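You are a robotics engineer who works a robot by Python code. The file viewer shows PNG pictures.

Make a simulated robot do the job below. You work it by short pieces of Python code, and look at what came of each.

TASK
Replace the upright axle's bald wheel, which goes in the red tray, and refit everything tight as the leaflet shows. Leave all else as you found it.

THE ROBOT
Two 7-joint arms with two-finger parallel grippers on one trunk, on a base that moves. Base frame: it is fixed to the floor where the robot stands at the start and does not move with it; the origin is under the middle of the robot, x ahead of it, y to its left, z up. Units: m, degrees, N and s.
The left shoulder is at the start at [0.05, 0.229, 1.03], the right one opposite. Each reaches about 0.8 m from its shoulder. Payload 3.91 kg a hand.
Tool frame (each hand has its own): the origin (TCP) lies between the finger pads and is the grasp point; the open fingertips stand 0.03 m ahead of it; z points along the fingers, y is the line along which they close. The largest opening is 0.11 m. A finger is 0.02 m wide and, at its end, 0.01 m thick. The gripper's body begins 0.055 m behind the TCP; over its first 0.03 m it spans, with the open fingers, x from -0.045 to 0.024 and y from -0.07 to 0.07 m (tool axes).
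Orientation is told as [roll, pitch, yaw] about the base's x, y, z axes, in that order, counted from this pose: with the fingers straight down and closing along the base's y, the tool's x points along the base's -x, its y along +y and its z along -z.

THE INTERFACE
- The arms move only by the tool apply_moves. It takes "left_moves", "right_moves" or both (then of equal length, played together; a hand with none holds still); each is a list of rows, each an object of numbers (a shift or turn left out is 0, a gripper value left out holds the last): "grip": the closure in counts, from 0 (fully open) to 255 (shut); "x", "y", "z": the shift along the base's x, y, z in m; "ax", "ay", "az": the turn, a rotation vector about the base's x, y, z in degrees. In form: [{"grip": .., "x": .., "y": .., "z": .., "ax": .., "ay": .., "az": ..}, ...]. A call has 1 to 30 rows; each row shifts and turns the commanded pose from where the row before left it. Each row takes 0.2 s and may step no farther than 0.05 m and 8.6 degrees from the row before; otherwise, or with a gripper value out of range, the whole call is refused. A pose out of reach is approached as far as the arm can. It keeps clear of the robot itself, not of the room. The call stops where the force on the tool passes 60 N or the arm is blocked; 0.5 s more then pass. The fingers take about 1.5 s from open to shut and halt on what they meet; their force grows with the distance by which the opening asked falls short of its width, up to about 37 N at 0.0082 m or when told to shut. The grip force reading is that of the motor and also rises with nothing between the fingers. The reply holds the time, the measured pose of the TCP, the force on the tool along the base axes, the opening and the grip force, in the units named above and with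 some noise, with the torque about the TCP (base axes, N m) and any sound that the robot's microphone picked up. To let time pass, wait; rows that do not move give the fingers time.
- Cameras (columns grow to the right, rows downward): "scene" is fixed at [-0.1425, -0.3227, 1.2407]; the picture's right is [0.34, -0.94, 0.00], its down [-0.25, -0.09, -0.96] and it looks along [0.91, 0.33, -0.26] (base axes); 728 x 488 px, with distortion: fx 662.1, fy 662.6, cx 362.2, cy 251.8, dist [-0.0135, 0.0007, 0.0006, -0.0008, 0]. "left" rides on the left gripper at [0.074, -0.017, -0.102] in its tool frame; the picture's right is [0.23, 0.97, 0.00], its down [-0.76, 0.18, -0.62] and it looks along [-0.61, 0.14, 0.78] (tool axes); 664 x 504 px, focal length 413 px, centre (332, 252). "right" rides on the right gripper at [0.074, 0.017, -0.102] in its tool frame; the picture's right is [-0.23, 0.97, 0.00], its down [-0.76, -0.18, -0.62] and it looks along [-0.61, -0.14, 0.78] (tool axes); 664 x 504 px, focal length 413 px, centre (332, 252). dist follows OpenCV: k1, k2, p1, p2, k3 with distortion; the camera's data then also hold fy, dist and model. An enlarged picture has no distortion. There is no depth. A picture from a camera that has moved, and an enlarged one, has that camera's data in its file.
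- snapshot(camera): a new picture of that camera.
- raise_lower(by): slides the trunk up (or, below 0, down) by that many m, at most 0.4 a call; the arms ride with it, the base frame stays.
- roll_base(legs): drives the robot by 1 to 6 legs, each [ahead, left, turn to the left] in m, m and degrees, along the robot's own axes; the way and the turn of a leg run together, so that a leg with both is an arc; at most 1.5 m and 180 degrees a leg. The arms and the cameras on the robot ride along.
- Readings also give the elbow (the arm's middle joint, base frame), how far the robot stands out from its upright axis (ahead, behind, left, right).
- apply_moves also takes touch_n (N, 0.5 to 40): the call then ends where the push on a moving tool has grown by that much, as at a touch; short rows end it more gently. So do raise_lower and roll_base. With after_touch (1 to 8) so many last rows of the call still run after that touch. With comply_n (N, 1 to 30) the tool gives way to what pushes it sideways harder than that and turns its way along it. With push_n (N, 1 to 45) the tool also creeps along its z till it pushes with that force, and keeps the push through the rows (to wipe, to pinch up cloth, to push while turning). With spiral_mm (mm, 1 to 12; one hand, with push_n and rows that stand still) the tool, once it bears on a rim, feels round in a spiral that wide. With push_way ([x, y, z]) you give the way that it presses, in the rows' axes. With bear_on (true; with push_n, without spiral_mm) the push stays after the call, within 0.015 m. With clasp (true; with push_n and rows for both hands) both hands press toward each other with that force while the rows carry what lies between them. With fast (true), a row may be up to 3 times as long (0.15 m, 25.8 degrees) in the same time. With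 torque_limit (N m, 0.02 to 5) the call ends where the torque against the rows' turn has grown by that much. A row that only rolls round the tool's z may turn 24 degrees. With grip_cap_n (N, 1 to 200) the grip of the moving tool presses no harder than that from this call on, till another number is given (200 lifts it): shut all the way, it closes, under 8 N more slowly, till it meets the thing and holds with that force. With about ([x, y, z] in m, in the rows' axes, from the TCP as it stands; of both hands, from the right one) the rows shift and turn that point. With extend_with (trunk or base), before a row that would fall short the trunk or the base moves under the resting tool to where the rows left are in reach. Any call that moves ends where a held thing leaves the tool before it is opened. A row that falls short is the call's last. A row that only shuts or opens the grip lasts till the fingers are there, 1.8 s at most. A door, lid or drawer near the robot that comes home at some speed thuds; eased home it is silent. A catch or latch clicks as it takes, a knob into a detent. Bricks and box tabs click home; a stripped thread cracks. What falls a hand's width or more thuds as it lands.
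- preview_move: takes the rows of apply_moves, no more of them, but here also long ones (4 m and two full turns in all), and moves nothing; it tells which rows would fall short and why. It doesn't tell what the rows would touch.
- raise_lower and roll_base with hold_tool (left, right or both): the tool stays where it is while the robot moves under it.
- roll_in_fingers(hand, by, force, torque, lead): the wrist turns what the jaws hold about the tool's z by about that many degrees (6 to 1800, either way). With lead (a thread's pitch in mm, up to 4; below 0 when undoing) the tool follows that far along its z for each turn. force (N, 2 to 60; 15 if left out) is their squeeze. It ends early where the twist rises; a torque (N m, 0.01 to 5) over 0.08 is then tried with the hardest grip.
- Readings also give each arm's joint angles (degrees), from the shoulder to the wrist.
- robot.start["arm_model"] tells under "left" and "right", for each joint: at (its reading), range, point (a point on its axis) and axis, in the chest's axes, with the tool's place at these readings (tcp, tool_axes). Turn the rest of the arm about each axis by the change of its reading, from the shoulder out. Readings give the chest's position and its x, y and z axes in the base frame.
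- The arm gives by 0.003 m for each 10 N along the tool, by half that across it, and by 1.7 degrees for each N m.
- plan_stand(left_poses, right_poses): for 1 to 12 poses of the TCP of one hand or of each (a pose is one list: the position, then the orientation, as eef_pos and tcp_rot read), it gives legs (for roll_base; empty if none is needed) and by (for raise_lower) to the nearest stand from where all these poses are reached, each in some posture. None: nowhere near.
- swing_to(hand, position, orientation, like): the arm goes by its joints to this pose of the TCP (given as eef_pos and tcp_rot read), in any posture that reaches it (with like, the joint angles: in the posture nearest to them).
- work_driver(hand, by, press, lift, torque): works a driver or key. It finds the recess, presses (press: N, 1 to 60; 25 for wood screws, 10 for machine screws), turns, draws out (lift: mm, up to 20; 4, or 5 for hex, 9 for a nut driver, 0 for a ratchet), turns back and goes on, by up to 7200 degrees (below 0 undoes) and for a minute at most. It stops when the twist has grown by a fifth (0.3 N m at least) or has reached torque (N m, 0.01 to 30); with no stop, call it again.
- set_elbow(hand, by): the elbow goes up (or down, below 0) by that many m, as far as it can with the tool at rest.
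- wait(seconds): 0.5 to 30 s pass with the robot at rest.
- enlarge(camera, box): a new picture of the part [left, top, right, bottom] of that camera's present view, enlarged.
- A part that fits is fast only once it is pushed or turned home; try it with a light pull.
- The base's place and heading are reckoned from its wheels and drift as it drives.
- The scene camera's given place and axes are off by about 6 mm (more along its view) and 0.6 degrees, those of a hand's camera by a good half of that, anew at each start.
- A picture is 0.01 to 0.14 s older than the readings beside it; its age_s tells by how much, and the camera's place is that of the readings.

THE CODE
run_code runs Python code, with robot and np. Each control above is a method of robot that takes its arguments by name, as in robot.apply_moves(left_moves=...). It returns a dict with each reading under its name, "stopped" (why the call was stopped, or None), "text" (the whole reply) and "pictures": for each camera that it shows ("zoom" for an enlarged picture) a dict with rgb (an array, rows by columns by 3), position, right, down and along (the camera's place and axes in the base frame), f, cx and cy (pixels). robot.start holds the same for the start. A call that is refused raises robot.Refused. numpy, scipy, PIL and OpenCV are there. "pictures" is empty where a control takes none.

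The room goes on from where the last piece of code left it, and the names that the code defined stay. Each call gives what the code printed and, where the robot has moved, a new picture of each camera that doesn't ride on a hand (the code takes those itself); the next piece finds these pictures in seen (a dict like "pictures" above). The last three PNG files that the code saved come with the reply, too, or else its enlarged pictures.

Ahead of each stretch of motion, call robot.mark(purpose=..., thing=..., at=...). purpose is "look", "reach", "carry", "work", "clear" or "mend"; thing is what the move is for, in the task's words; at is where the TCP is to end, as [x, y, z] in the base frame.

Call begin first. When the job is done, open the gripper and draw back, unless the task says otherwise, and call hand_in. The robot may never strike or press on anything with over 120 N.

Request:
begin()

```text
The code runs in /workdir/runs/start0.
time: 0.0
left_eef_pos: [0.4605, 0.0936, 1.1027]
left_tcp_rot: [0.0, 0.0, 0.0]
left_force: [-0.1, -0.4, 0.4]
left_wrist_torque: [-0.01, -0.03, -0.05]
left_grip_width: 0.11
left_gripper_force: 0.0
left_joint angles: [115.4, 21.1, -78.0, 76.0, -70.3, 115.2, -118.1]
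left_elbow: [0.3162, 0.3216, 1.1587]
right_eef_pos: [0.324, -0.2614, 1.091]
right_tcp_rot: [0.0, 0.0, 0.1]
right_force: [0.7, -0.2, 0.1]
right_wrist_torque: [-0.05, -0.03, 0.0]
right_grip_width: 0.11
right_gripper_force: 0.0
right_joint angles: [-8.9, 130.6, 40.8, 112.3, -42.2, 95.7, -136.7]
right_elbow: [0.1012, -0.4569, 1.2344]
trunk travel left (down, up): [-0.25, 0.253]
robot x, y, heading: [-0.0012, -0.0013, -0.0]
stands out: [0.505, 0.295, 0.391, 0.53]
chest position: [0.0006, -0.0006, 1.0292]
chest axes: [[1.0, 0.0, 0.0], [0.0, 1.0, 0.0], [0.0, 0.0, 1.0]]
at 0 s; pictures: scene
```

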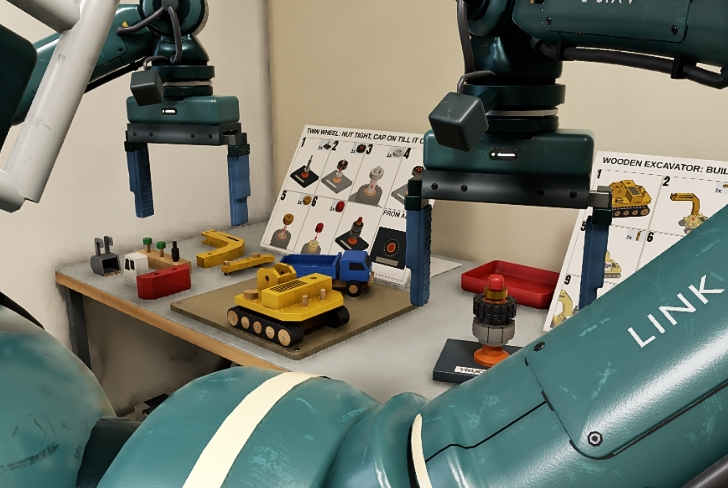

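```python
from PIL import Image
import json
def save(p,name):
    Image.fromarray(np.asarray(p['rgb']).astype('uint8')).save(name)
print(robot.start.keys())
print(robot.start['arm_model'])
L=robot.snapshot(camera='left'); R=robot.snapshot(camera='right')
print(L.keys(), L['text'])
for k,v in L['pictures'].items(): print(k,{a:b for a,b in v.items() if a!='rgb'})
save(L['pictures']['left'],'l.png'); save(R['pictures']['right'],'r.png')
Z=robot.enlarge(camera='scene',box=[250,110,450,290]); save(Z['pictures']['zoom'],'z.png')
print({a:b for a,b in Z['pictures']['zoom'].items() if a!='rgb'})
```

```text
dict_keys(['stopped', 'text', 'time', 'left_eef_pos', 'left_tcp_rot', 'left_force', 'left_wrist_torque', 'left_grip_width', 'left_gripper_force', 'left_joint angles', 'left_elbow', 'right_eef_pos', 'right_tcp_rot', 'right_force', 'right_wrist_torque', 'right_grip_width', 'right_gripper_force', 'right_joint angles', 'right_elbow', 'trunk travel left (down, up)', 'robot x, y, heading', 'stands out', 'chest position', 'chest axes', 'pictures', 'arm_model'])
{'left': {'at': [115.36, 21.1, -78.02, 75.95, -70.28, 115.16, -118.15], 'range': [[-66.0, 170.0], [-23.0, 147.0], [-147.0, 147.0], [2.0, 144.0], [-164.0, 164.0], [-115.0, 115.0], [-172.0, 172.0]], 'point': [[0.05, 0.1646, 0.0], [0.05, 0.229, 0.0], [0.1284, 0.2625, 0.0372], [0.3159, 0.3223, 0.1306], [0.3722, 0.2571, 0.1776], [0.4593, 0.0943, 0.2643], [0.4593, 0.0943, 0.2093]], 'axis': [[0.0, -1.0, 0.0], [-0.4283, 0.0, 0.9036], [-0.8431, -0.3599, -0.3996], [0.4865, -0.1937, -0.8519], [-0.427, 0.798, -0.4253], [0.8817, 0.4719, 0.0001], [-0.0002, 0.0001, 1.0]], 'slides': [False, False, False, False, False, False, False], 'tcp': [0.4593, 0.0943, 0.0743], 'tool_axes': [[-1.0, -0.0001, -0.0002], [-0.0001, 1.0, -0.0001], [0.0002, -0.0001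, -1.0]]}, 'right': {'at': [-8.92, 130.6, 40.79, 112.35, -42.24, 95.69, -136.72], 'range': [[-66.0, 170.0], [-23.0, 147.0], [-147.0, 147.0], [2.0, 144.0], [-164.0, 164.0], [-115.0, 115.0], [-172.0, 172.0]], 'point': [[0.05, -0.1646, 0.0], [0.05, -0.229, 0.0], [0.0594, -0.2996, 0.0598], [0.0978, -0.4559, 0.2068], [0.1755, -0.4012, 0.2311], [0.3233, -0.2621, 0.2515], [0.3233, -0.2621, 0.1965]], 'axis': [[0.0, -1.0, 0.0], [-0.9879, 0.0, 0.155], [0.1009, -0.7593, 0.6429], [-0.5562, 0.4927, 0.6692], [0.7246, 0.6819, 0.1002], [-0.6853, 0.7282, 0.0005], [0.0005, 0.0011, -1.0]], 'slides': [False, False, False, False, False, False, False], 'tcp': [0.3234, -0.2619, 0.0615], 'tool_axes': [[-1.0, 0.0003, -0.0005], [0.0003, 1.0, 0.0011], [0.0005, 0.0011, -1.0]]}}
dict_keys(['stopped', 'text', 'taken', 'pictures']) taken
left {'position': array([0.3854, 0.0777, 1.2047]), 'right': array([-0.2278,  0.9737, -0.0012]), 'down': array([0.7613, 0.1788, 0.6233]), 'along': array([ 0.6071,  0.1411, -0.782 ]), 'f': 413.3, 'cx': 332.0, 'cy': 252.0, 'age_s': 0.055}
{'position': array([-0.1425, -0.3227,  1.2407]), 'right': array([ 0.3416, -0.9399,  0.    ]), 'down': array([-0.2471, -0.0898, -0.9648]), 'along': array([ 0.9068,  0.3296, -0.2629]), 'f': 1784.5, 'cx': 396.6, 'cy': 382.4, 'age_s': 0.039}
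at 0 s; pictures: l.png, r.png, z.png
```

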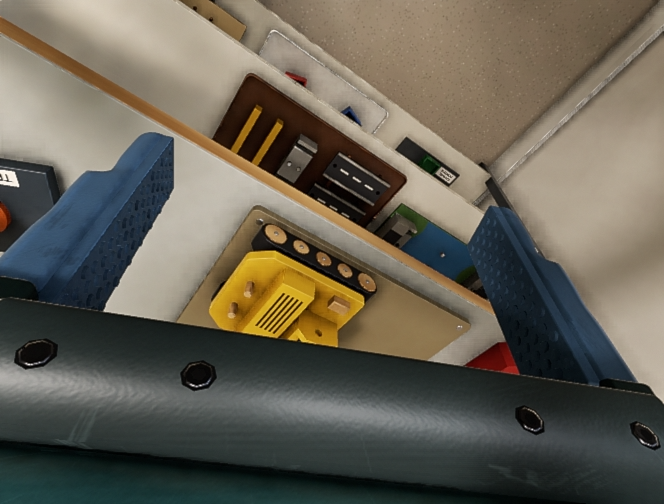

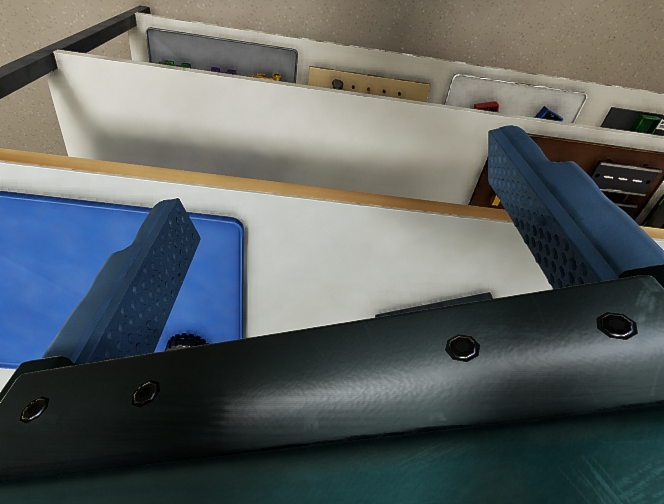

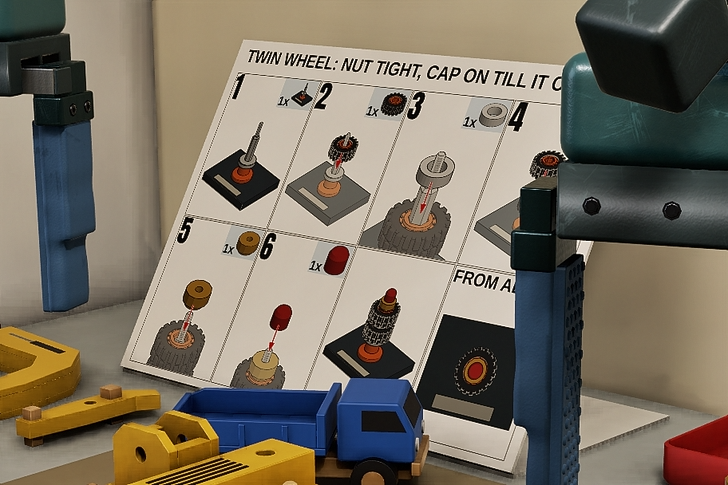

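```python
def zoom(cam,box,name):
    Z=robot.enlarge(camera=cam,box=box); p=Z['pictures']['zoom']; save(p,name); return p
z1=zoom('scene',[280,125,380,200],'z1.png')
z2=zoom('scene',[330,130,440,205],'z2.png')
z3=zoom('scene',[415,262,575,392],'z3.png')
print(z3['rgb'].shape,{a:b for a,b in z3.items() if a!='rgb'})
```

```text
(485, 728, 3) {'position': array([-0.1425, -0.3227,  1.2407]), 'right': array([ 0.3416, -0.9399,  0.    ]), 'down': array([-0.2471, -0.0898, -0.9648]), 'along': array([ 0.9068,  0.3296, -0.2629]), 'f': 2468.8, 'cx': -132.4, 'cy': -38.0, 'age_s': 0.039}
at 0 s; pictures: z1.png, z2.png, z3.png
```

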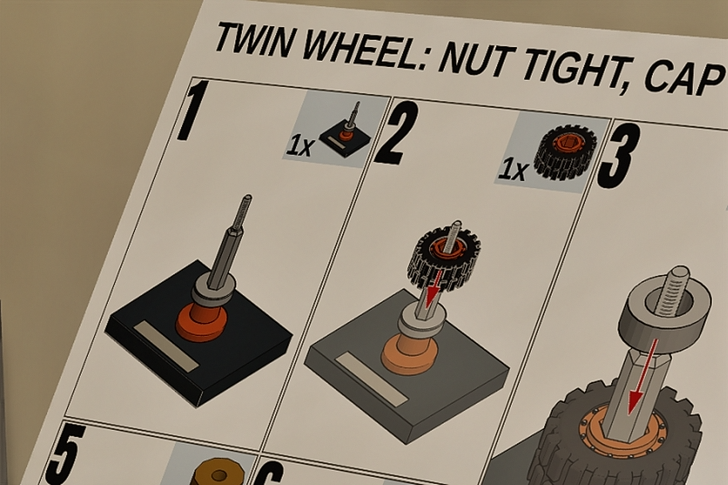

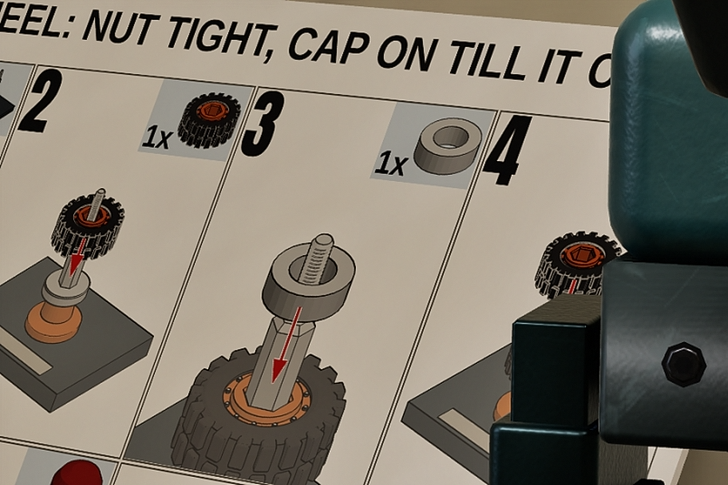

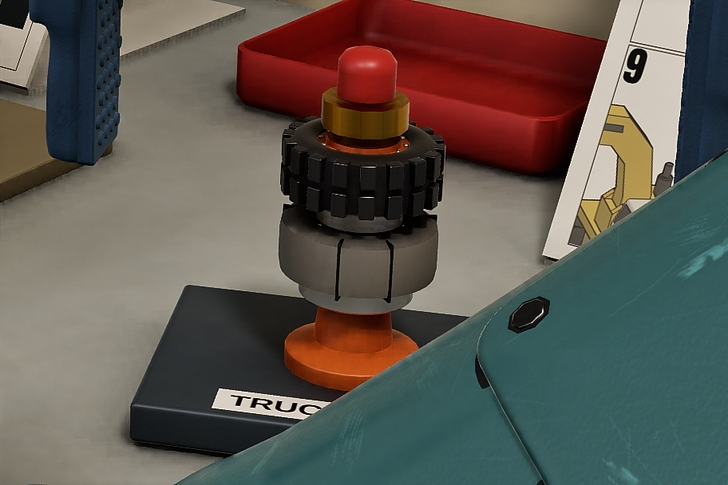

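```python
z1=zoom('scene',[262,185,372,262],'z1.png')
z2=zoom('scene',[330,195,430,275],'z2.png')
z3=zoom('right',[100,240,300,390],'z3.png')
for k in ('left','right'):
    v=(L if k=='left' else R)['pictures'][k]
    print(k,{a:b for a,b in v.items() if a!='rgb'})
print({a:b for a,b in robot.start['pictures']['scene'].items() if a!='rgb'})
```

```text
left {'position': array([0.3854, 0.0777, 1.2047]), 'right': array([-0.2278,  0.9737, -0.0012]), 'down': array([0.7613, 0.1788, 0.6233]), 'along': array([ 0.6071,  0.1411, -0.782 ]), 'f': 413.3, 'cx': 332.0, 'cy': 252.0, 'age_s': 0.055}
right {'position': array([ 0.2487, -0.2433,  1.1922]), 'right': array([0.2278, 0.9737, 0.0022]), 'down': array([ 0.7605, -0.1793,  0.6242]), 'along': array([ 0.6081, -0.1405, -0.7813]), 'f': 413.3, 'cx': 332.0, 'cy': 252.0, 'age_s': 0.03}
{'position': array([-0.1425, -0.3227,  1.2407]), 'right': array([ 0.3416, -0.9399,  0.    ]), 'down': array([-0.2471, -0.0898, -0.9648]), 'along': array([ 0.9068,  0.3296, -0.2629]), 'f': 662.1, 'cx': 362.2, 'cy': 251.8, 'fy': 662.6, 'dist': array([-0.0135,  0.0007,  0.0006, -0.0008,  0.    ]), 'model': 'radial', 'age_s': 0.039}
at 0 s; pictures: z1.png, z2.png, z3.png
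```

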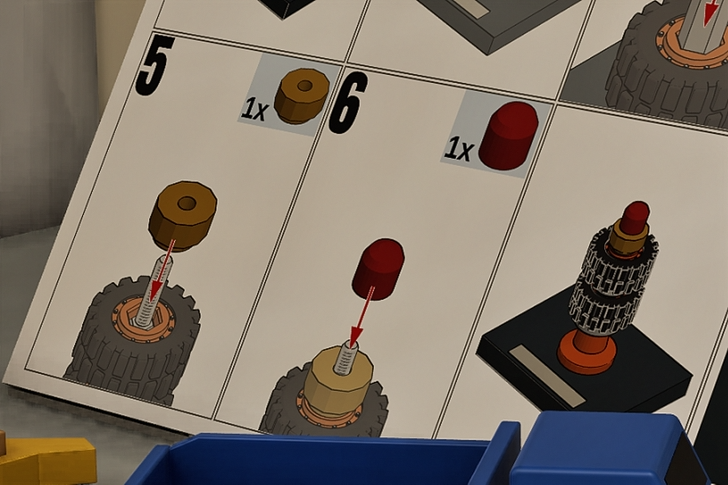

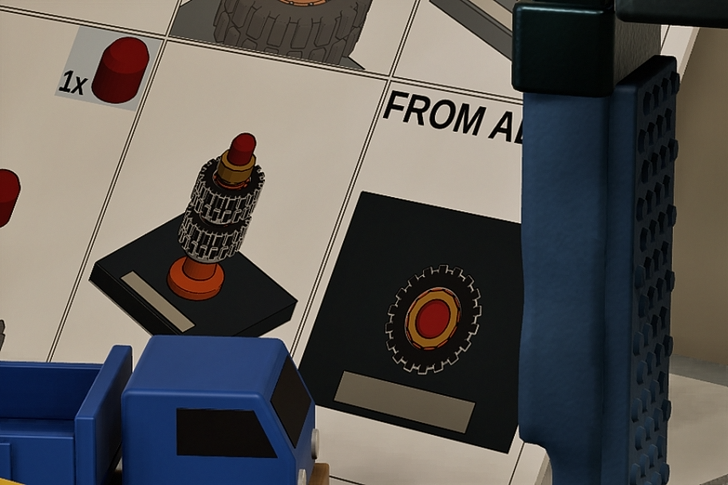

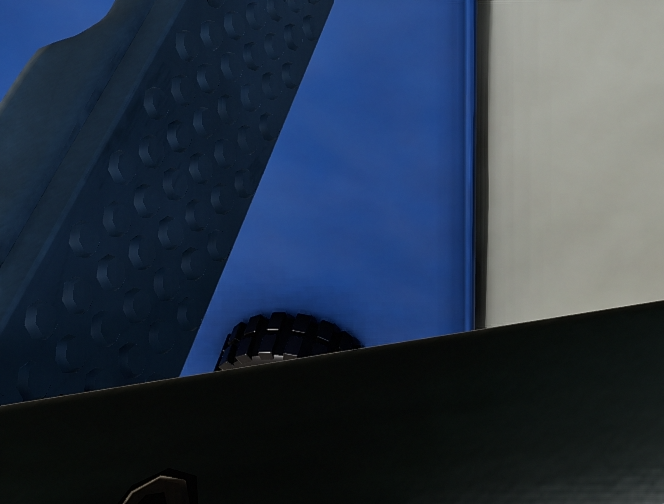

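```python
import cv2
def ray(p,u,v):
    if 'dist' in p and p.get('dist') is not None:
        K=np.array([[p['f'],0,p['cx']],[0,p.get('fy',p['f']),p['cy']],[0,0,1]])
        x,y=cv2.undistortPoints(np.array([[[u,v]]],float),K,np.array(p['dist'],float))[0,0]
    else:
        x=(u-p['cx'])/p['f']; y=(v-p['cy'])/p.get('fy',p['f'])
    d=np.array(p['along'])+x*np.array(p['right'])+y*np.array(p['down'])
    return np.array(p['position'],float), d/np.linalg.norm(d)
def onz(p,u,v,z):
    o,d=ray(p,u,v); return o+d*(z-o[2])/d[2]
def tri(*obs):
    A=np.zeros((3,3));b=np.zeros(3);rs=[]
    for p,u,v in obs:
        o,d=ray(p,u,v);M=np.eye(3)-np.outer(d,d);A+=M;b+=M@o;rs.append((o,M))
    X=np.linalg.solve(A,b)
    return X,[round(float(np.linalg.norm(M@(X-o))),4) for o,M in rs]
def proj(p,X):
    d=np.asarray(X,float)-p['position']
    zc=d@p['along']; x=d@p['right']/zc; y=d@p['down']/zc
    if p.get('dist') is not None:
        k1,k2,p1,p2,k3=p['dist']; r2=x*x+y*y; s=1+k1*r2+k2*r2**2+k3*r2**3
        x,y=x*s+2*p1*x*y+p2*(r2+2*x*x), y*s+p1*(r2+2*y*y)+2*p2*x*y
    return np.stack([p['cx']+p['f']*x,p['cy']+p.get('fy',p['f'])*y],-1)
np.set_printoptions(precision=4,suppress=True)
S0=robot.start['pictures']['scene']; L0=L['pictures']['left']; R0=R['pictures']['right']
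a=zoom('scene',[160,270,440,390],'z1.png')
b=zoom('left',[0,130,130,260],'z2.png')
c=zoom('left',[230,190,490,360],'z3.png')
print(tri((S0,297,351),(L0,259,221)))
print(tri((S0,183,305),(L0,460,325)))
print(tri((S0,433,371),(L0,52,167),(R0,491,293)))
```

```text
(array([0.6314, 0.0577, 0.8621]), [0.0022, 0.0022])
(array([0.7238, 0.3116, 0.8684]), [0.0043, 0.0043])
(array([ 0.6163, -0.1392,  0.8606]), [0.0108, 0.0058, 0.0083])
at 0 s; pictures: z1.png, z2.png, z3.png
```

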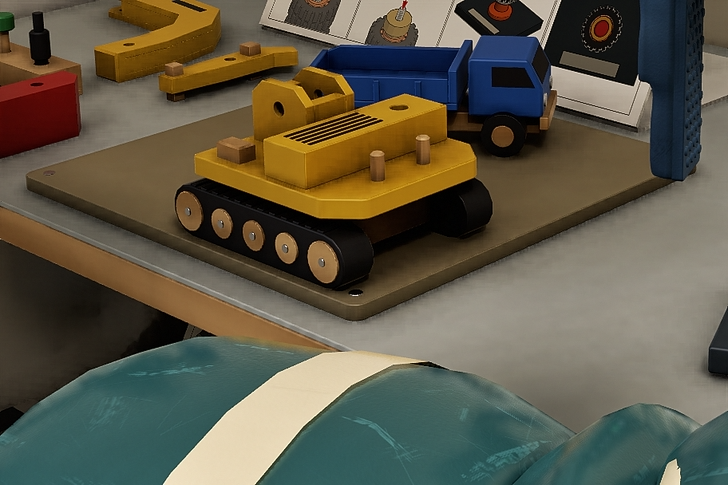

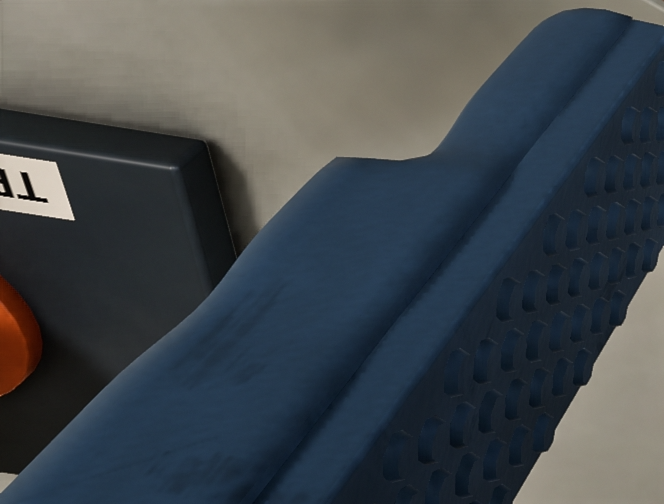

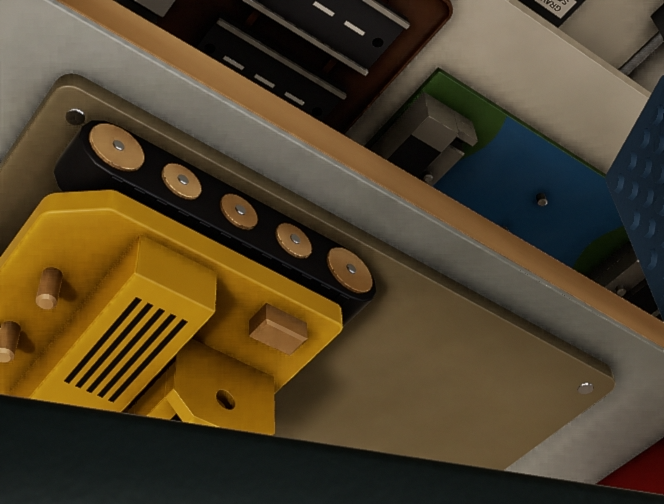

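```python
print(tri((a,355,292),(c,75,117)))
print(tri((a,49,173),(c,586,387)))
print(tri((a,322,263),(c,118,146)))
print(tri((a,188,211),(c,351,269)))
AX=zoom('scene',[415,262,575,392],'z3.png')
print('basecorner',tri((AX,134,407),(b,178,168)))
print('basecorner bottom',tri((AX,131,438),(b,207,141)))
print('label corner',tri((AX,212,407),(b,57,162)), tri((AX,220,389),(b,74,220)))
zt=0.853
print('edge L',onz(L0,0,38,zt),onz(L0,470,303,zt))
print('edge R',onz(R0,0,163,zt),onz(R0,500,221,zt))
print('edge S',onz(S0,56,270,zt),onz(S0,270,364,zt))
print('mat',onz(R0,243,221,zt),onz(R0,0,193,zt),onz(R0,243,335,zt),'wheel',onz(R0,186,340,zt))
print('axle',onz(AX,351,355,zt+0.02))
print('tray',[onz(AX,u,v,zt) for u,v in [(240,100),(545,175)]],[onz(S0,u,v,zt+0.025) for u,v in [(463,275),(545,294),(495,260),(560,273)]])
print('leaflet2',onz(AX,543,258,zt))
for r in [(0.66,-0.2,0.98),(0.66,-0.2,1.06),(0.66,-0.2,0.9)]:
    print(robot.plan_stand(right_poses=[list(r)+[0,0,0]])['text'])
```

```text
(array([0.6308, 0.0583, 0.865 ]), [0.0025, 0.0025])
(array([0.7225, 0.3136, 0.8721]), [0.0003, 0.0003])
(array([0.6296, 0.0767, 0.8798]), [0.0023, 0.0023])
(array([0.6663, 0.1801, 0.8836]), [0.0015, 0.0015])
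basecorner (array([ 0.6225, -0.1397,  0.8656]), [0.0038, 0.0038])
basecorner bottom (array([ 0.6213, -0.139 ,  0.8541]), [0.0041, 0.0041])
label corner (array([ 0.6261, -0.1661,  0.8679]), [0.0042, 0.0042]) (array([ 0.6419, -0.1656,  0.8677]), [0.004, 0.004])
edge L [ 0.5115 -0.1561  0.853 ] [0.697  0.3211 0.853 ]
edge R [ 0.3453 -0.5701  0.853 ] [ 0.5126 -0.1331  0.853 ]
edge S [0.8515 0.6991 0.853 ] [0.6009 0.0823 0.853 ]
mat [ 0.4542 -0.3811  0.853 ] [ 0.3718 -0.5922  0.853 ] [ 0.6165 -0.4429  0.853 ] wheel [ 0.609  -0.5164  0.853 ]
axle [ 0.6824 -0.2068  0.873 ]
tray [array([ 1.0133, -0.099 ,  0.853 ]), array([ 0.9543, -0.2511,  0.853 ])] [array([ 1.0191, -0.0987,  0.878 ]), array([ 0.9594, -0.2512,  0.878 ]), array([ 1.1407, -0.1382,  0.878 ]), array([ 1.0936, -0.2666,  0.878 ])]
leaflet2 [ 0.8515 -0.2595  0.853 ]
legs: [[0.15, 0.0, 0.0]]
by: 0.0
legs: [[0.15, 0.0, 0.0]]
by: 0.1
legs: [[0.15, 0.0, 0.0]]
by: 0.0
at 0 s; pictures: scene, z3.png
```

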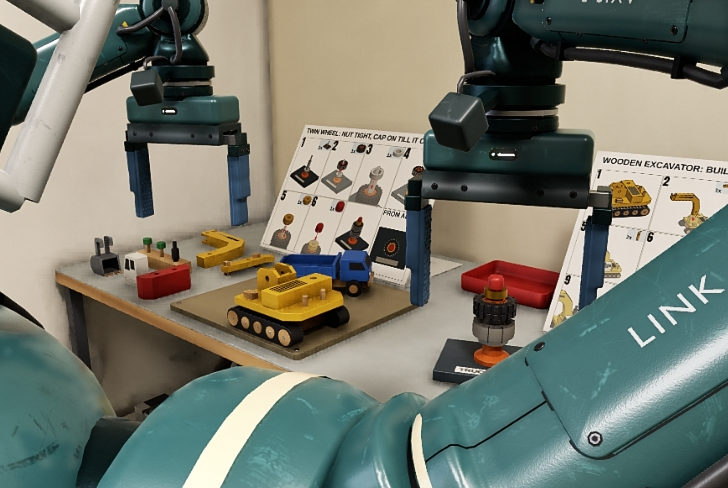

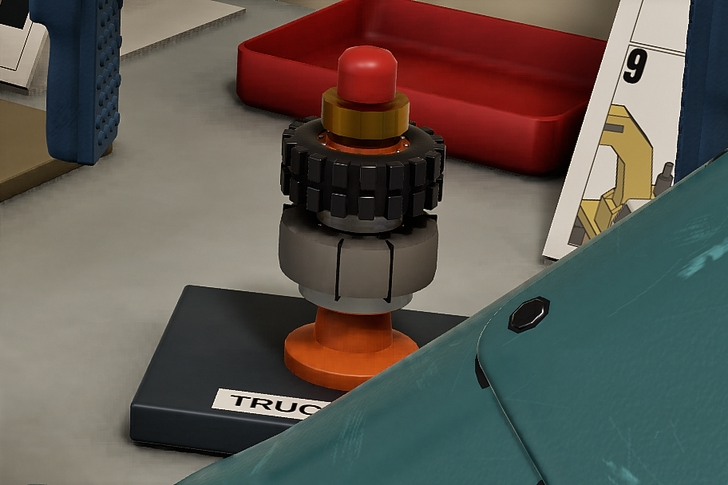

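```python
for pose in [[1.03,-0.185,0.90,0,0,-21],[1.03,-0.185,0.90,0,-30,-21],[1.03,-0.185,0.90,0,-45,-21],[1.03,-0.185,0.90,0,-60,-21],[1.03,-0.185,0.90,0,-75,-21],[0.95,-0.185,0.90,0,0,-21],[0.9,-0.185,0.90,0,0,-21],[0.85,-0.185,0.90,0,0,-21],[0.8,-0.185,0.90,0,0,-21]]:
    print(pose,'R',robot.plan_stand(right_poses=[pose])['text'].replace('\n',' '),'| L',robot.plan_stand(left_poses=[pose])['text'].replace('\n',' '))
print(robot.plan_stand(right_poses=[[0.68,-0.207,0.93,0,0,-21],[0.68,-0.207,1.05,0,0,-21],[0.62,-0.52,0.88,0,0,-21]],left_poses=[[0.69,-0.16,0.89,0,0,-21]])['text'])
```

```text
[1.03, -0.185, 0.9, 0, 0, -21] R legs: [[0.3, 0.15, 0.0], [0.0, 0.0, 60.0]] by: 0.0 | L legs: [[0.3, 0.15, 0.0], [0.0, 0.0, -90.0]] by: 0.0
[1.03, -0.185, 0.9, 0, -30, -21] R legs: [[0.3, 0.15, 0.0], [0.0, 0.0, 30.0]] by: 0.0 | L legs: [[0.225, 0.0, 0.0], [0.0, 0.0, -90.0]] by: 0.0
[1.03, -0.185, 0.9, 0, -45, -21] R legs: [[0.3, 0.15, 0.0], [0.0, 0.0, 30.0]] by: 0.0 | L legs: [[0.225, 0.0, 0.0], [0.0, 0.0, -60.0]] by: 0.0
[1.03, -0.185, 0.9, 0, -60, -21] R legs: [[0.3, 0.15, 0.0], [0.0, 0.0, 15.0]] by: 0.0 | L legs: [[0.225, 0.0, 0.0], [0.0, 0.0, -60.0]] by: 0.0
[1.03, -0.185, 0.9, 0, -75, -21] R legs: [[0.225, 0.0, 0.0], [0.0, 0.0, 30.0]] by: 0.0 | L legs: [[0.225, 0.0, 0.0], [0.0, 0.0, -60.0]] by: 0.0
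[0.95, -0.185, 0.9, 0, 0, -21] R legs: [[0.3, 0.15, 0.0], [0.0, 0.0, 30.0]] by: 0.0 | L legs: [[0.225, 0.0, 0.0], [0.0, 0.0, -90.0]] by: 0.0
[0.9, -0.185, 0.9, 0, 0, -21] R legs: [[0.3, 0.15, 0.0], [0.0, 0.0, 30.0]] by: 0.0 | L legs: [[0.225, 0.0, 0.0], [0.0, 0.0, -90.0]] by: 0.0
[0.85, -0.185, 0.9, 0, 0, -21] R legs: [[0.225, 0.0, 0.0], [0.0, 0.0, 30.0]] by: 0.0 | L legs: [[0.225, 0.0, 0.0], [0.0, 0.0, -60.0]] by: 0.0
[0.8, -0.185, 0.9, 0, 0, -21] R legs: [[0.225, 0.0, 0.0], [0.0, 0.0, 15.0]] by: 0.0 | L legs: [[0.15, -0.075, 0.0], [0.0, 0.0, -60.0]] by: 0.0
legs: [[0.225, 0.0, 0.0], [0.0, 0.0, -15.0]]
by: 0.1
at 0 s; pictures: scene
```

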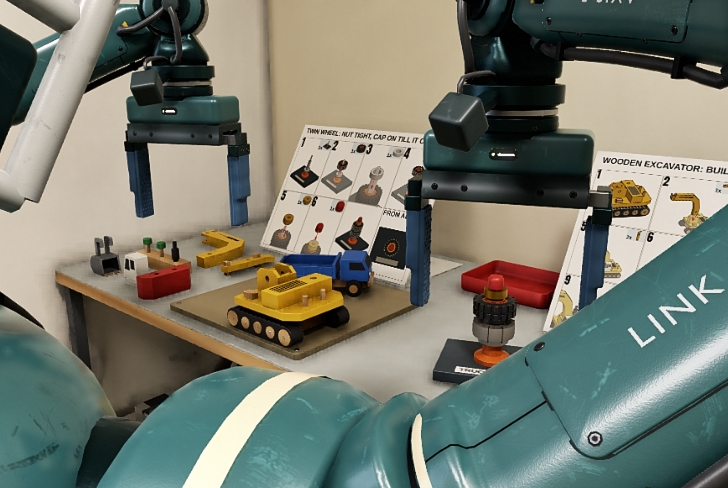

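```python
from scipy.spatial.transform import Rotation as Rot
from scipy.optimize import least_squares
AM=robot.start['arm_model']
R00=np.array([[-1,0,0],[0,1,0],[0,0,-1.]])
def rpy2R(r): return Rot.from_euler('xyz',r,degrees=True).as_matrix()@R00
def R2rpy(Rm): return Rot.from_matrix(Rm@R00.T).as_euler('xyz',degrees=True)
def rodr(a,t):
    K=np.array([[0,-a[2],a[1]],[a[2],0,-a[0]],[-a[1],a[0],0]]); return np.eye(3)+np.sin(t)*K+(1-np.cos(t))*K@K
def fk(h,q):
    m=AM[h];Rm=np.eye(3);t=np.zeros(3);pts=[]
    for i in range(7):
        a=np.array(m['axis'][i]);a=a/np.linalg.norm(a);p=np.array(m['point'][i])
        pts.append(Rm@p+t)
        Ri=rodr(a,np.radians(q[i]-m['at'][i]))
        t=Rm@(p-Ri@p)+t;Rm=Rm@Ri
    return Rm@np.array(m['tcp'])+t, Rm@np.array(m['tool_axes']).T, np.array(pts)
def ik(h,P,Rm,stand,q0=None,margin=3,w=0.0005):
    x,y,hd,cz=stand
    Rc=rodr([0,0,1],np.radians(hd));c=np.array([x,y,cz])
    Pl=Rc.T@(np.array(P)-c);Rl=Rc.T@Rm
    rg=np.array(AM[h]['range']);q0=np.array(AM[h]['at'] if q0 is None else q0,float)
    q0=np.clip(q0,rg[:,0]+margin+.1,rg[:,1]-margin-.1)
    def f(q):
        p,r,_=fk(h,q)
        return np.r_[(p-Pl)*100,Rot.from_matrix(r@Rl.T).as_rotvec()*20,w*(q-q0)]
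    s=least_squares(f,q0,bounds=(rg[:,0]+margin,rg[:,1]-margin),max_nfev=60)
    p,r,pts=fk(h,s.x)
    return s.x,np.linalg.norm(p-Pl),np.degrees(np.linalg.norm(s.fun[3:6])/20),(Rc@pts.T).T+c
_,_,pts=fk('right',AM['right']['at'])
print(np.linalg.norm(pts[3]-pts[1]),np.linalg.norm(pts[5]-pts[3]))
for e in (2,10,20,30,40,60,90,120,144):
    q=list(AM['right']['at']);q[3]=e;pts=fk('right',q)[2];print(e,np.linalg.norm(pts[5]-pts[1]))
for stand in [(0.27,0.12,30,1.13),(0.24,0.05,30,1.13),(0.24,0.05,40,1.13)]:
    print(stand)
    for nm,P,r in [('axle',[0.68,-0.207,0.98],[0,0,0]),('axle hi',[0.68,-0.207,1.07],[0,0,0]),('axle lo',[0.68,-0.207,0.92],[0,0,0]),('spare',[0.62,-0.52,0.885],[0,0,-20]),('tray',[1.03,-0.185,0.89],[0,-30,-10]),('tray',[1.03,-0.185,0.89],[0,-45,-10])]:
        q,e,er,pts=ik('right',P,rpy2R(r),stand)
        print('  ',nm,np.round(q),round(e,4),round(er,1),pts[3])
```

```text
0.31070032185371166 0.3006772023283441
2 0.6106748879806317
10 0.6112315035878821
20 0.6077418522294399
30 0.5996281941319149
40 0.5869523319026616
60 0.5483342630149739
90 0.45968833415458227
120 0.33974377921504123
144 0.2267175719247241
(0.27, 0.12, 30, 1.13)
   axle [  45.  134.  -61.  129.  -70.   67. -151.] 0.0 0.0 [ 0.4265 -0.3254  1.28  ]
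   axle hi [  46.  139.  -47.  124.  -58.   81. -156.] 0.0 0.0 [ 0.4017 -0.315   1.2954]
   axle lo [  35.  131.  -66.  130.  -76.   52. -148.] 0.0 0.0 [ 0.4652 -0.3176  1.289 ]
   spare [  79.  135. -102.   87.  -90.   70. -169.] 0.0203 11.7 [ 0.3675 -0.3562  1.1643]
   tray [ -56.  116.   18.   68.  -80.   35. -138.] 0.0 0.0 [ 0.6771 -0.2271  1.1949]
   tray [ -53.  109.   18.   80. -124.   30. -102.] 0.0 0.0 [ 0.6584 -0.2554  1.1804]
(0.24, 0.05, 30, 1.13)
   axle [  23.  131.  -40.  129.  -65.   60. -140.] 0.0 0.0 [ 0.4676 -0.3638  1.3139]
   axle hi [  32.  132.  -31.  124.  -56.   78. -142.] 0.0 0.0 [ 0.4352 -0.3745  1.309 ]
   axle lo [ -45.   63.   53.  130. -101.  105. -132.] 0.0 0.0 [ 0.4712 -0.4095  1.0337]
   spare [  86.  134. -100.   93.  -90.   77. -169.] 0.0056 3.1 [ 0.3398 -0.4284  1.1405]
   tray [ -63.  134.   10.   61.  -59.   30. -140.] 0.0 0.0 [ 0.6837 -0.2141  1.2109]
   tray [ -63.  124.   21.   74. -118.   29.  -94.] 0.0 0.0 [ 0.6697 -0.2592  1.1944]
(0.24, 0.05, 40, 1.13)
   axle [  47.  138.  -64.  133.  -70.   66. -142.] 0.0 0.0 [ 0.4493 -0.3605  1.2867]
   axle hi [  53.  141.  -49.  127.  -59.   84. -145.] 0.0 0.0 [ 0.4254 -0.3658  1.2793]
   axle lo [  22.  138.  -65.  133.  -69.   39. -144.] 0.0 0.0 [ 0.5111 -0.3085  1.3371]
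   spare [  75.  144. -105.   92.  -84.   68. -169.] 0.0134 7.6 [ 0.3742 -0.3947  1.1854]
   tray [ -47.  109.   13.   70.  -89.   39. -130.] 0.0 0.0 [ 0.682  -0.2592  1.1866]
   tray [   3.   76.   -5.   81. -140.   55. -124.] 0.0 0.0 [ 0.6365 -0.3078  1.0526]
at 0 s; pictures: none, as the robot has not moved
```

```python
robot.mark(purpose='reach',thing="upright axle's cap",at=[0.324,-0.261,1.191])
r=robot.raise_lower(by=0.1); print(r['text'])
def snap(cam,name=None):
    p=robot.snapshot(camera=cam)['pictures'][cam]
    if name: save(p,name)
    return p
R1=snap('right','r.png');L1=snap('left','l.png');S1=snap('scene')
print(S1['position'])
```

```text
time: 1.8
left_eef_pos: [0.4596, 0.0941, 1.2039]
left_tcp_rot: [0.0, 0.0, 0.0]
left_force: [0.1, -0.1, -0.6]
left_wrist_torque: [-0.01, -0.01, 0.05]
left_grip_width: 0.11
left_gripper_force: 0.1
left_joint angles: [115.2, 21.2, -78.0, 76.1, -70.4, 115.1, -118.1]
left_elbow: [0.3182, 0.3211, 1.2592]
right_eef_pos: [0.3238, -0.2622, 1.1907]
right_tcp_rot: [0.0, 0.0, 0.1]
right_force: [-0.6, -0.4, 0.3]
right_wrist_torque: [0.0, 0.03, 0.0]
right_grip_width: 0.11
right_gripper_force: 0.1
right_joint angles: [-9.1, 130.4, 40.9, 112.5, -42.4, 95.6, -136.6]
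right_elbow: [0.0977, -0.4551, 1.3362]
trunk travel left (down, up): [-0.35, 0.153]
robot x, y, heading: [-0.0012, -0.0013, -0.0]
stands out: [0.506, 0.295, 0.391, 0.531]
chest position: [-0.0002, 0.0004, 1.1299]
chest axes: [[1.0, 0.0, -0.0002], [0.0, 1.0, 0.0], [0.0002, 0.0, 1.0]]
[-0.1425 -0.3227  1.2407]
at 2 s; pictures: scene, r.png, l.png
```

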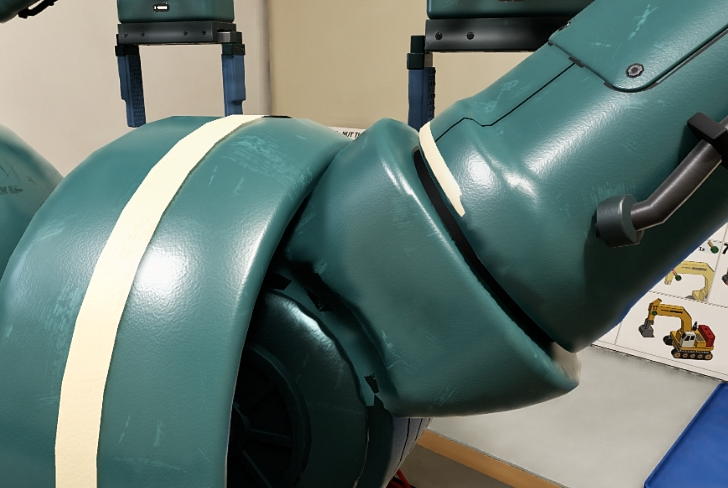

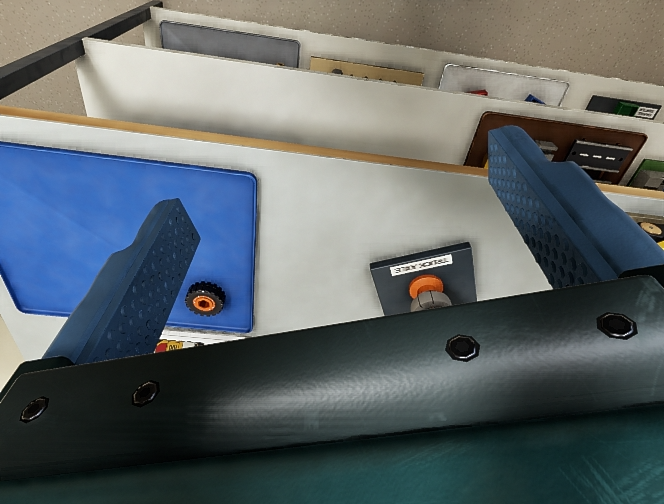

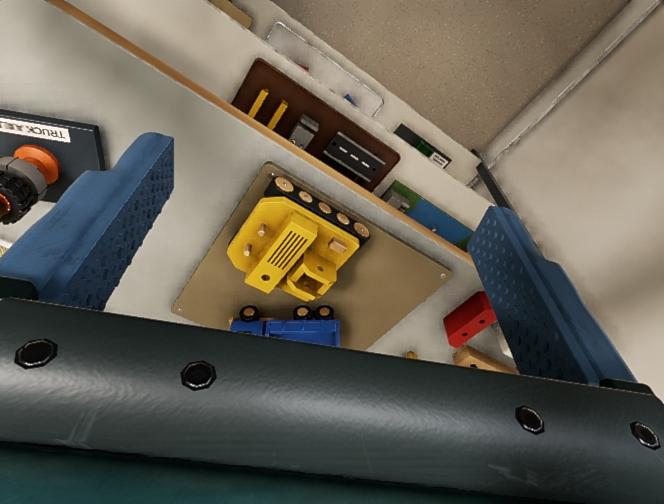

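```python
a1=zoom('right',[150,255,262,340],'z1.png')
b1=zoom('right',[360,220,492,320],'z2.png')
c1=zoom('left',[0,100,160,230],'z3.png')
print(onz(R1,205,303,0.876))
```

```text
[ 0.6225 -0.5178  0.876 ]
at 2 s; pictures: z1.png, z2.png, z3.png
```

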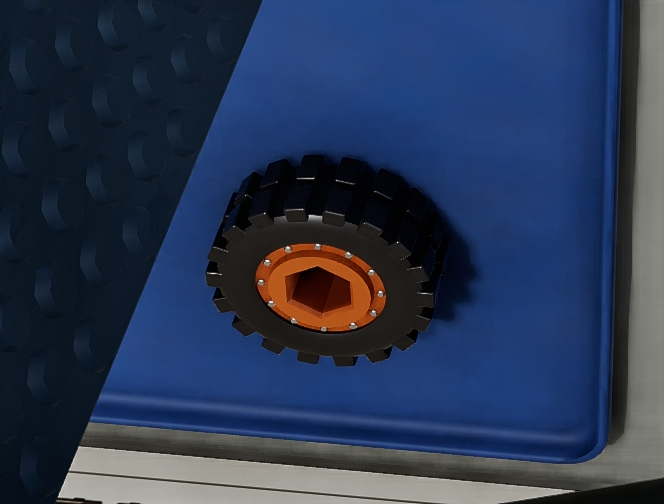

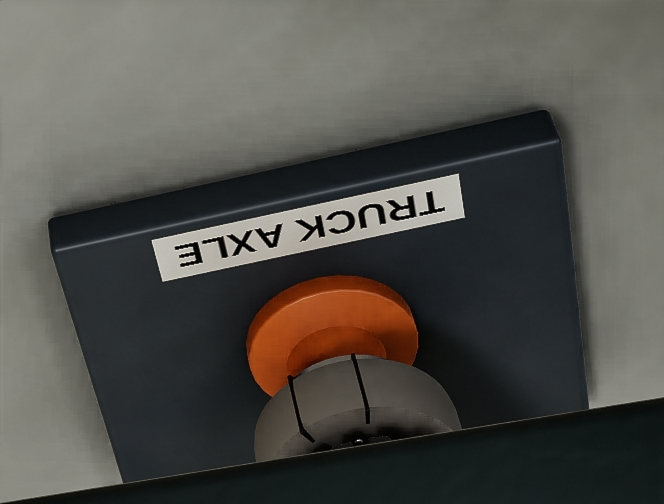

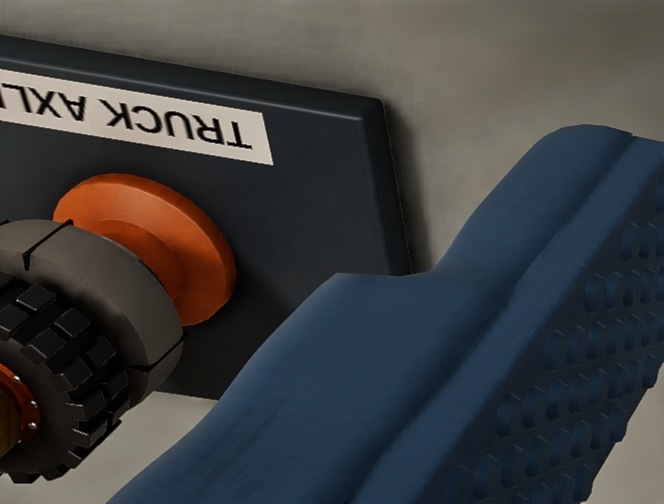

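```python
print(tri((b1,459,174),(c1,262,113)),tri((b1,465,217),(c1,274,165)))
print(tri((b,57,162),(c1,262,113)),tri((b,74,220),(c1,274,165)))
print([onz(b1,u,v,0.868) for u,v in [(459,174),(465,217),(152,240),(163,281),(55,250),(558,138)]])
robot.mark(purpose='reach',thing="upright axle's cap",at=[0.63,-0.10,1.19])
r=robot.roll_base(legs=[[0.245,0.015,18]]); print(r['text'])
R2=snap('right','r.png');L2=snap('left','l.png');S2=snap('scene')
print(S2['position'])
```

```text
(array([ 0.6265, -0.1677,  0.8603]), [0.0006, 0.0006]) (array([ 0.6424, -0.1668,  0.8601]), [0.0007, 0.0007])
(array([ 0.6285, -0.1687,  0.8585]), [0.0005, 0.0005]) (array([ 0.643 , -0.1667,  0.8608]), [0.0003, 0.0003])
[array([ 0.619 , -0.1689,  0.868 ]), array([ 0.6343, -0.1681,  0.868 ]), array([ 0.6234, -0.2507,  0.868 ]), array([ 0.6388, -0.2498,  0.868 ]), array([ 0.6209, -0.2767,  0.868 ]), array([ 0.6126, -0.1433,  0.868 ])]
time: 3.9
left_eef_pos: [0.6485, 0.2864, 1.2043]
left_tcp_rot: [0.0, -0.1, 17.9]
left_force: [-0.3, -0.3, -0.3]
left_wrist_torque: [0.02, 0.0, 0.01]
left_grip_width: 0.11
left_gripper_force: 0.0
left_joint angles: [115.3, 21.1, -78.0, 76.0, -70.3, 115.2, -118.1]
left_elbow: [0.4389, 0.458, 1.2557]
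right_eef_pos: [0.6285, -0.0946, 1.1906]
right_tcp_rot: [0.2, -0.1, 17.8]
right_force: [-0.5, -0.7, -0.1]
right_wrist_torque: [0.01, 0.0, 0.01]
right_grip_width: 0.11
right_gripper_force: 0.1
right_joint angles: [-9.0, 130.5, 40.9, 112.5, -42.4, 95.7, -136.6]
right_elbow: [0.4723, -0.348, 1.3334]
trunk travel left (down, up): [-0.35, 0.153]
robot x, y, heading: [0.2424, 0.0563, 17.7]
stands out: [0.506, 0.295, 0.391, 0.531]
chest position: [0.2406, 0.0566, 1.1302]
chest axes: [[0.9518, 0.3066, -0.0002], [-0.3066, 0.9518, -0.0001], [0.0002, 0.0002, 1.0]]
[-0.1425 -0.3226  1.2407]
at 4 s; pictures: scene, r.png, l.png
```

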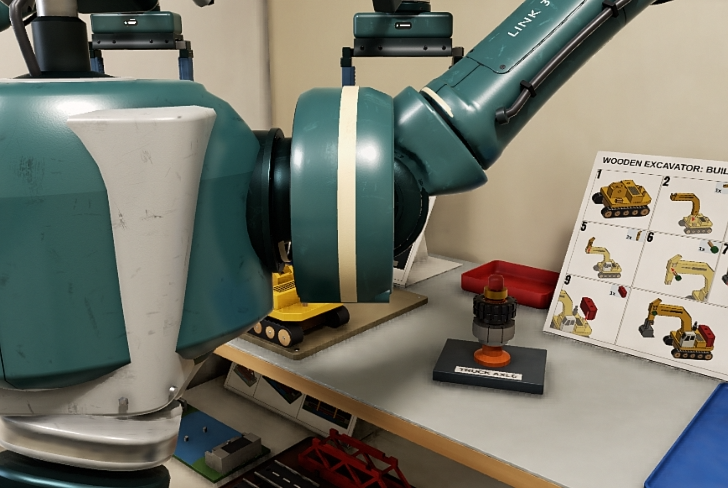

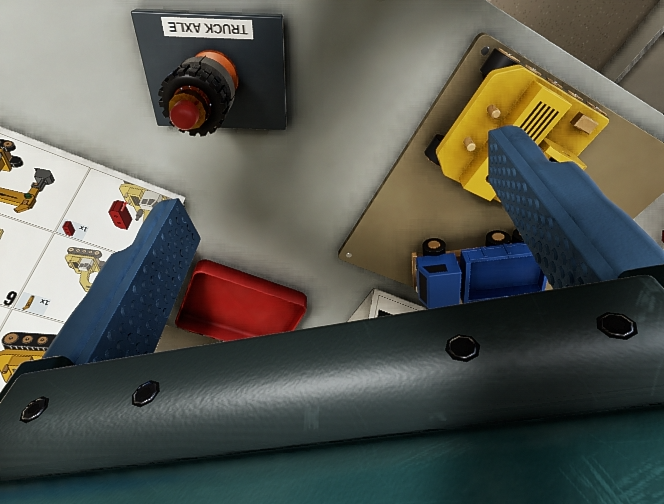

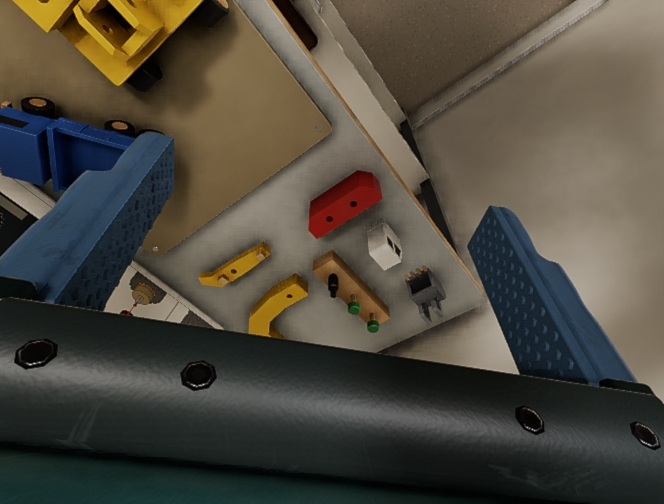

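```python
s2=zoom('scene',[420,265,560,400],'z1.png')
r2=zoom('right',[120,0,300,145],'z2.png')
s2b=zoom('scene',[435,270,556,351],'z3.png')
```

```text
at 4 s; pictures: z1.png, z2.png, z3.png
```

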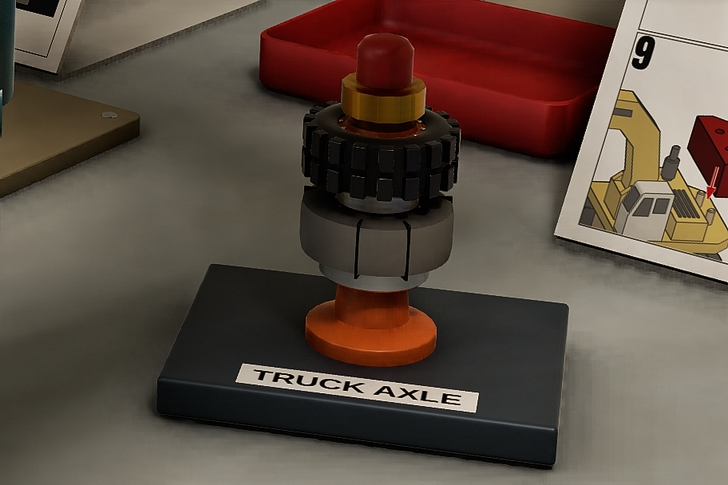

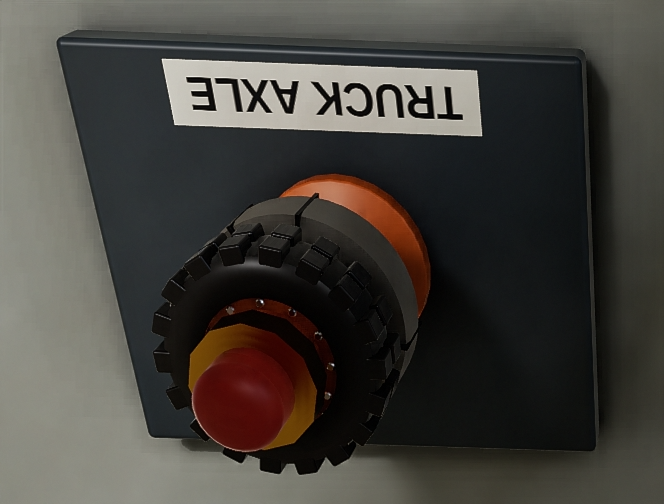

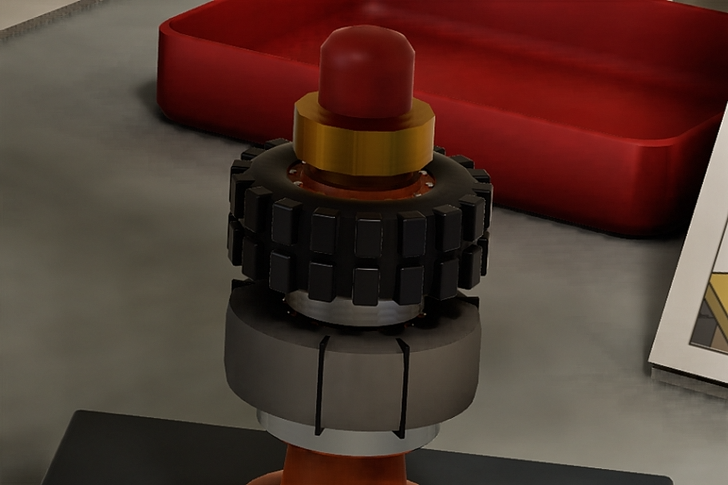

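```python
lab_s=[(235,381),(244,364),(476,413),(479,393)]
lab_r=[(478,70),(483,136),(162,58),(175,125)]
for s_,r_ in zip(lab_s,lab_r): print(tri((s2,*s_),(r2,*r_)))
pl_s=[(159,379),(211,265),(556,431),(568,305)]
pl_r=[(581,58),(594,449),(59,40),(150,436)]
PP=[tri((s2,*s_),(r2,*r_)) for s_,r_ in zip(pl_s,pl_r)]
for p in PP: print(p)
print(np.mean([p[0] for p in PP],0))
print('cap',tri((s2,386,42),(r2,237,408)))
print('screw',tri((s2,109,115),(R2,348,255)),tri((a,355,292),(R2,486,50)))
print('tray',tri((s2,262,36),(R2,305,296)),tri((s2,572,101),(R2,201,261)))
print('leaf',tri((s2,554,235),(R2,186,196)))
```

```text
(array([ 0.6278, -0.1677,  0.8708]), [0.0004, 0.0004])
(array([ 0.6435, -0.1673,  0.8704]), [0.0006, 0.0006])
(array([ 0.6321, -0.2504,  0.8699]), [0.0015, 0.0015])
(array([ 0.6477, -0.2495,  0.8702]), [0.0014, 0.0014])
(array([ 0.6231, -0.1412,  0.8694]), [0.0003, 0.0003])
(array([ 0.7269, -0.1364,  0.8718]), [0.0002, 0.0002])
(array([ 0.6305, -0.2772,  0.8681]), [0.0019, 0.0019])
(array([ 0.7347, -0.2719,  0.8708]), [0.002, 0.002])
[ 0.6788 -0.2067  0.87  ]
cap (array([ 0.6773, -0.2058,  0.9861]), [0.0018, 0.0018])
screw (array([ 0.891 , -0.0514,  0.8714]), [0.0012, 0.0012]) (array([0.6356, 0.0557, 0.8642]), [0.0024, 0.0024])
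tray (array([ 0.9442, -0.1081,  0.9   ]), [0.0029, 0.0029]) (array([ 0.906 , -0.2497,  0.8918]), [0.0107, 0.0107])
leaf (array([ 0.8247, -0.2581,  0.8629]), [0.0032, 0.0032])
at 4 s; pictures: none, as the robot has not moved
```

```python
from PIL import ImageDraw
def circ(c,r,z,n=72):
    t=np.linspace(0,2*np.pi,n+1); return np.c_[c[0]+r*np.cos(t),c[1]+r*np.sin(t),np.full(n+1,z)]
def overlay(p,curves,name,scale=1,cols=None):
    im=Image.fromarray(np.asarray(p['rgb']).astype('uint8'))
    if scale!=1: im=im.resize((int(im.width*scale),int(im.height*scale)),Image.BICUBIC)
    d=ImageDraw.Draw(im)
    for i,cv in enumerate(curves):
        uv=(proj(p,cv)+0.5)*scale-0.5
        d.line([tuple(x) for x in uv],fill=(cols[i] if cols else ['lime','cyan','yellow','magenta'][i%4]),width=1)
    im.save(name)
def front_z(p,u,v,c,r):
    # height where the ray meets the near side of the cylinder (c,r)
    o,d=ray(p,u,v); oc=o[:2]-np.array(c[:2]); A=d[:2]@d[:2];B=2*oc@d[:2];C=oc@oc-r*r
    disc=max(B*B-4*A*C,0); t=(-B-np.sqrt(disc))/(2*A); return o+t*d
def side(p,u,v,c):
    o,d=ray(p,u,v); t=(np.array(c[:2])-o[:2])@d[:2]/(d[:2]@d[:2]); return o+t*d
c0=[0.678,-0.2075]
for nm,l_,r_ in [('cap',(319,85),(414,90)),('nut',(294,125),(435,130)),('tyre',(229,185),(493,195)),('spacer',(285,295),(425,305)),('bald',(225,340),(481,350)),('flange',(257,415),(439,428))]:
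    A_=side(s2b,*l_,c0);B_=side(s2b,*r_,c0);print(nm,(A_+B_)/2,np.linalg.norm((A_-B_)[:2]))
for nm,u,v,r_ in [('captop',367,25,0.0),('capbot',365,119,0.010),('nuttop',364,131,0.015),('nutbot',363,176,0.015),('nutcollar',363,188,0.012),('hub',362,199,0.0135),('lugtop',368,221,0.028),('lugbot',366,305,0.028),('spacerbot',355,326,0.015),('baldtop',355,353,0.027),('baldbot',352,431,0.027),('flangebot',348,456,0.02)]:
    print(nm,front_z(s2b,u,v,c0,r_))
```

```text
cap [ 0.6779 -0.2077  0.9762] 0.02002210773571485
nut [ 0.6778 -0.2077  0.9672] 0.029765824792880972
tyre [ 0.6771 -0.2077  0.9532] 0.05593992718036144
spacer [ 0.6778 -0.2077  0.9276] 0.029974817136669437
bald [ 0.6771 -0.2078  0.9174] 0.0548435887106995
flange [ 0.6776 -0.2077  0.8992] 0.039297080480582836
captop [ 0.6779 -0.207   0.9902]
capbot [ 0.6681 -0.2091  0.9723]
nuttop [ 0.6632 -0.2097  0.9713]
nutbot [ 0.6632 -0.21    0.9613]
nutcollar [ 0.6662 -0.2098  0.9575]
hub [ 0.6647 -0.2099  0.9556]
lugtop [ 0.6506 -0.2134  0.9558]
lugbot [ 0.6507 -0.2139  0.9371]
spacerbot [ 0.6632 -0.2101  0.9272]
baldtop [ 0.6514 -0.2121  0.9258]
baldbot [ 0.6514 -0.2124  0.908 ]
flangebot [ 0.6583 -0.2109  0.8993]
at 4 s; pictures: none, as the robot has not moved
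```

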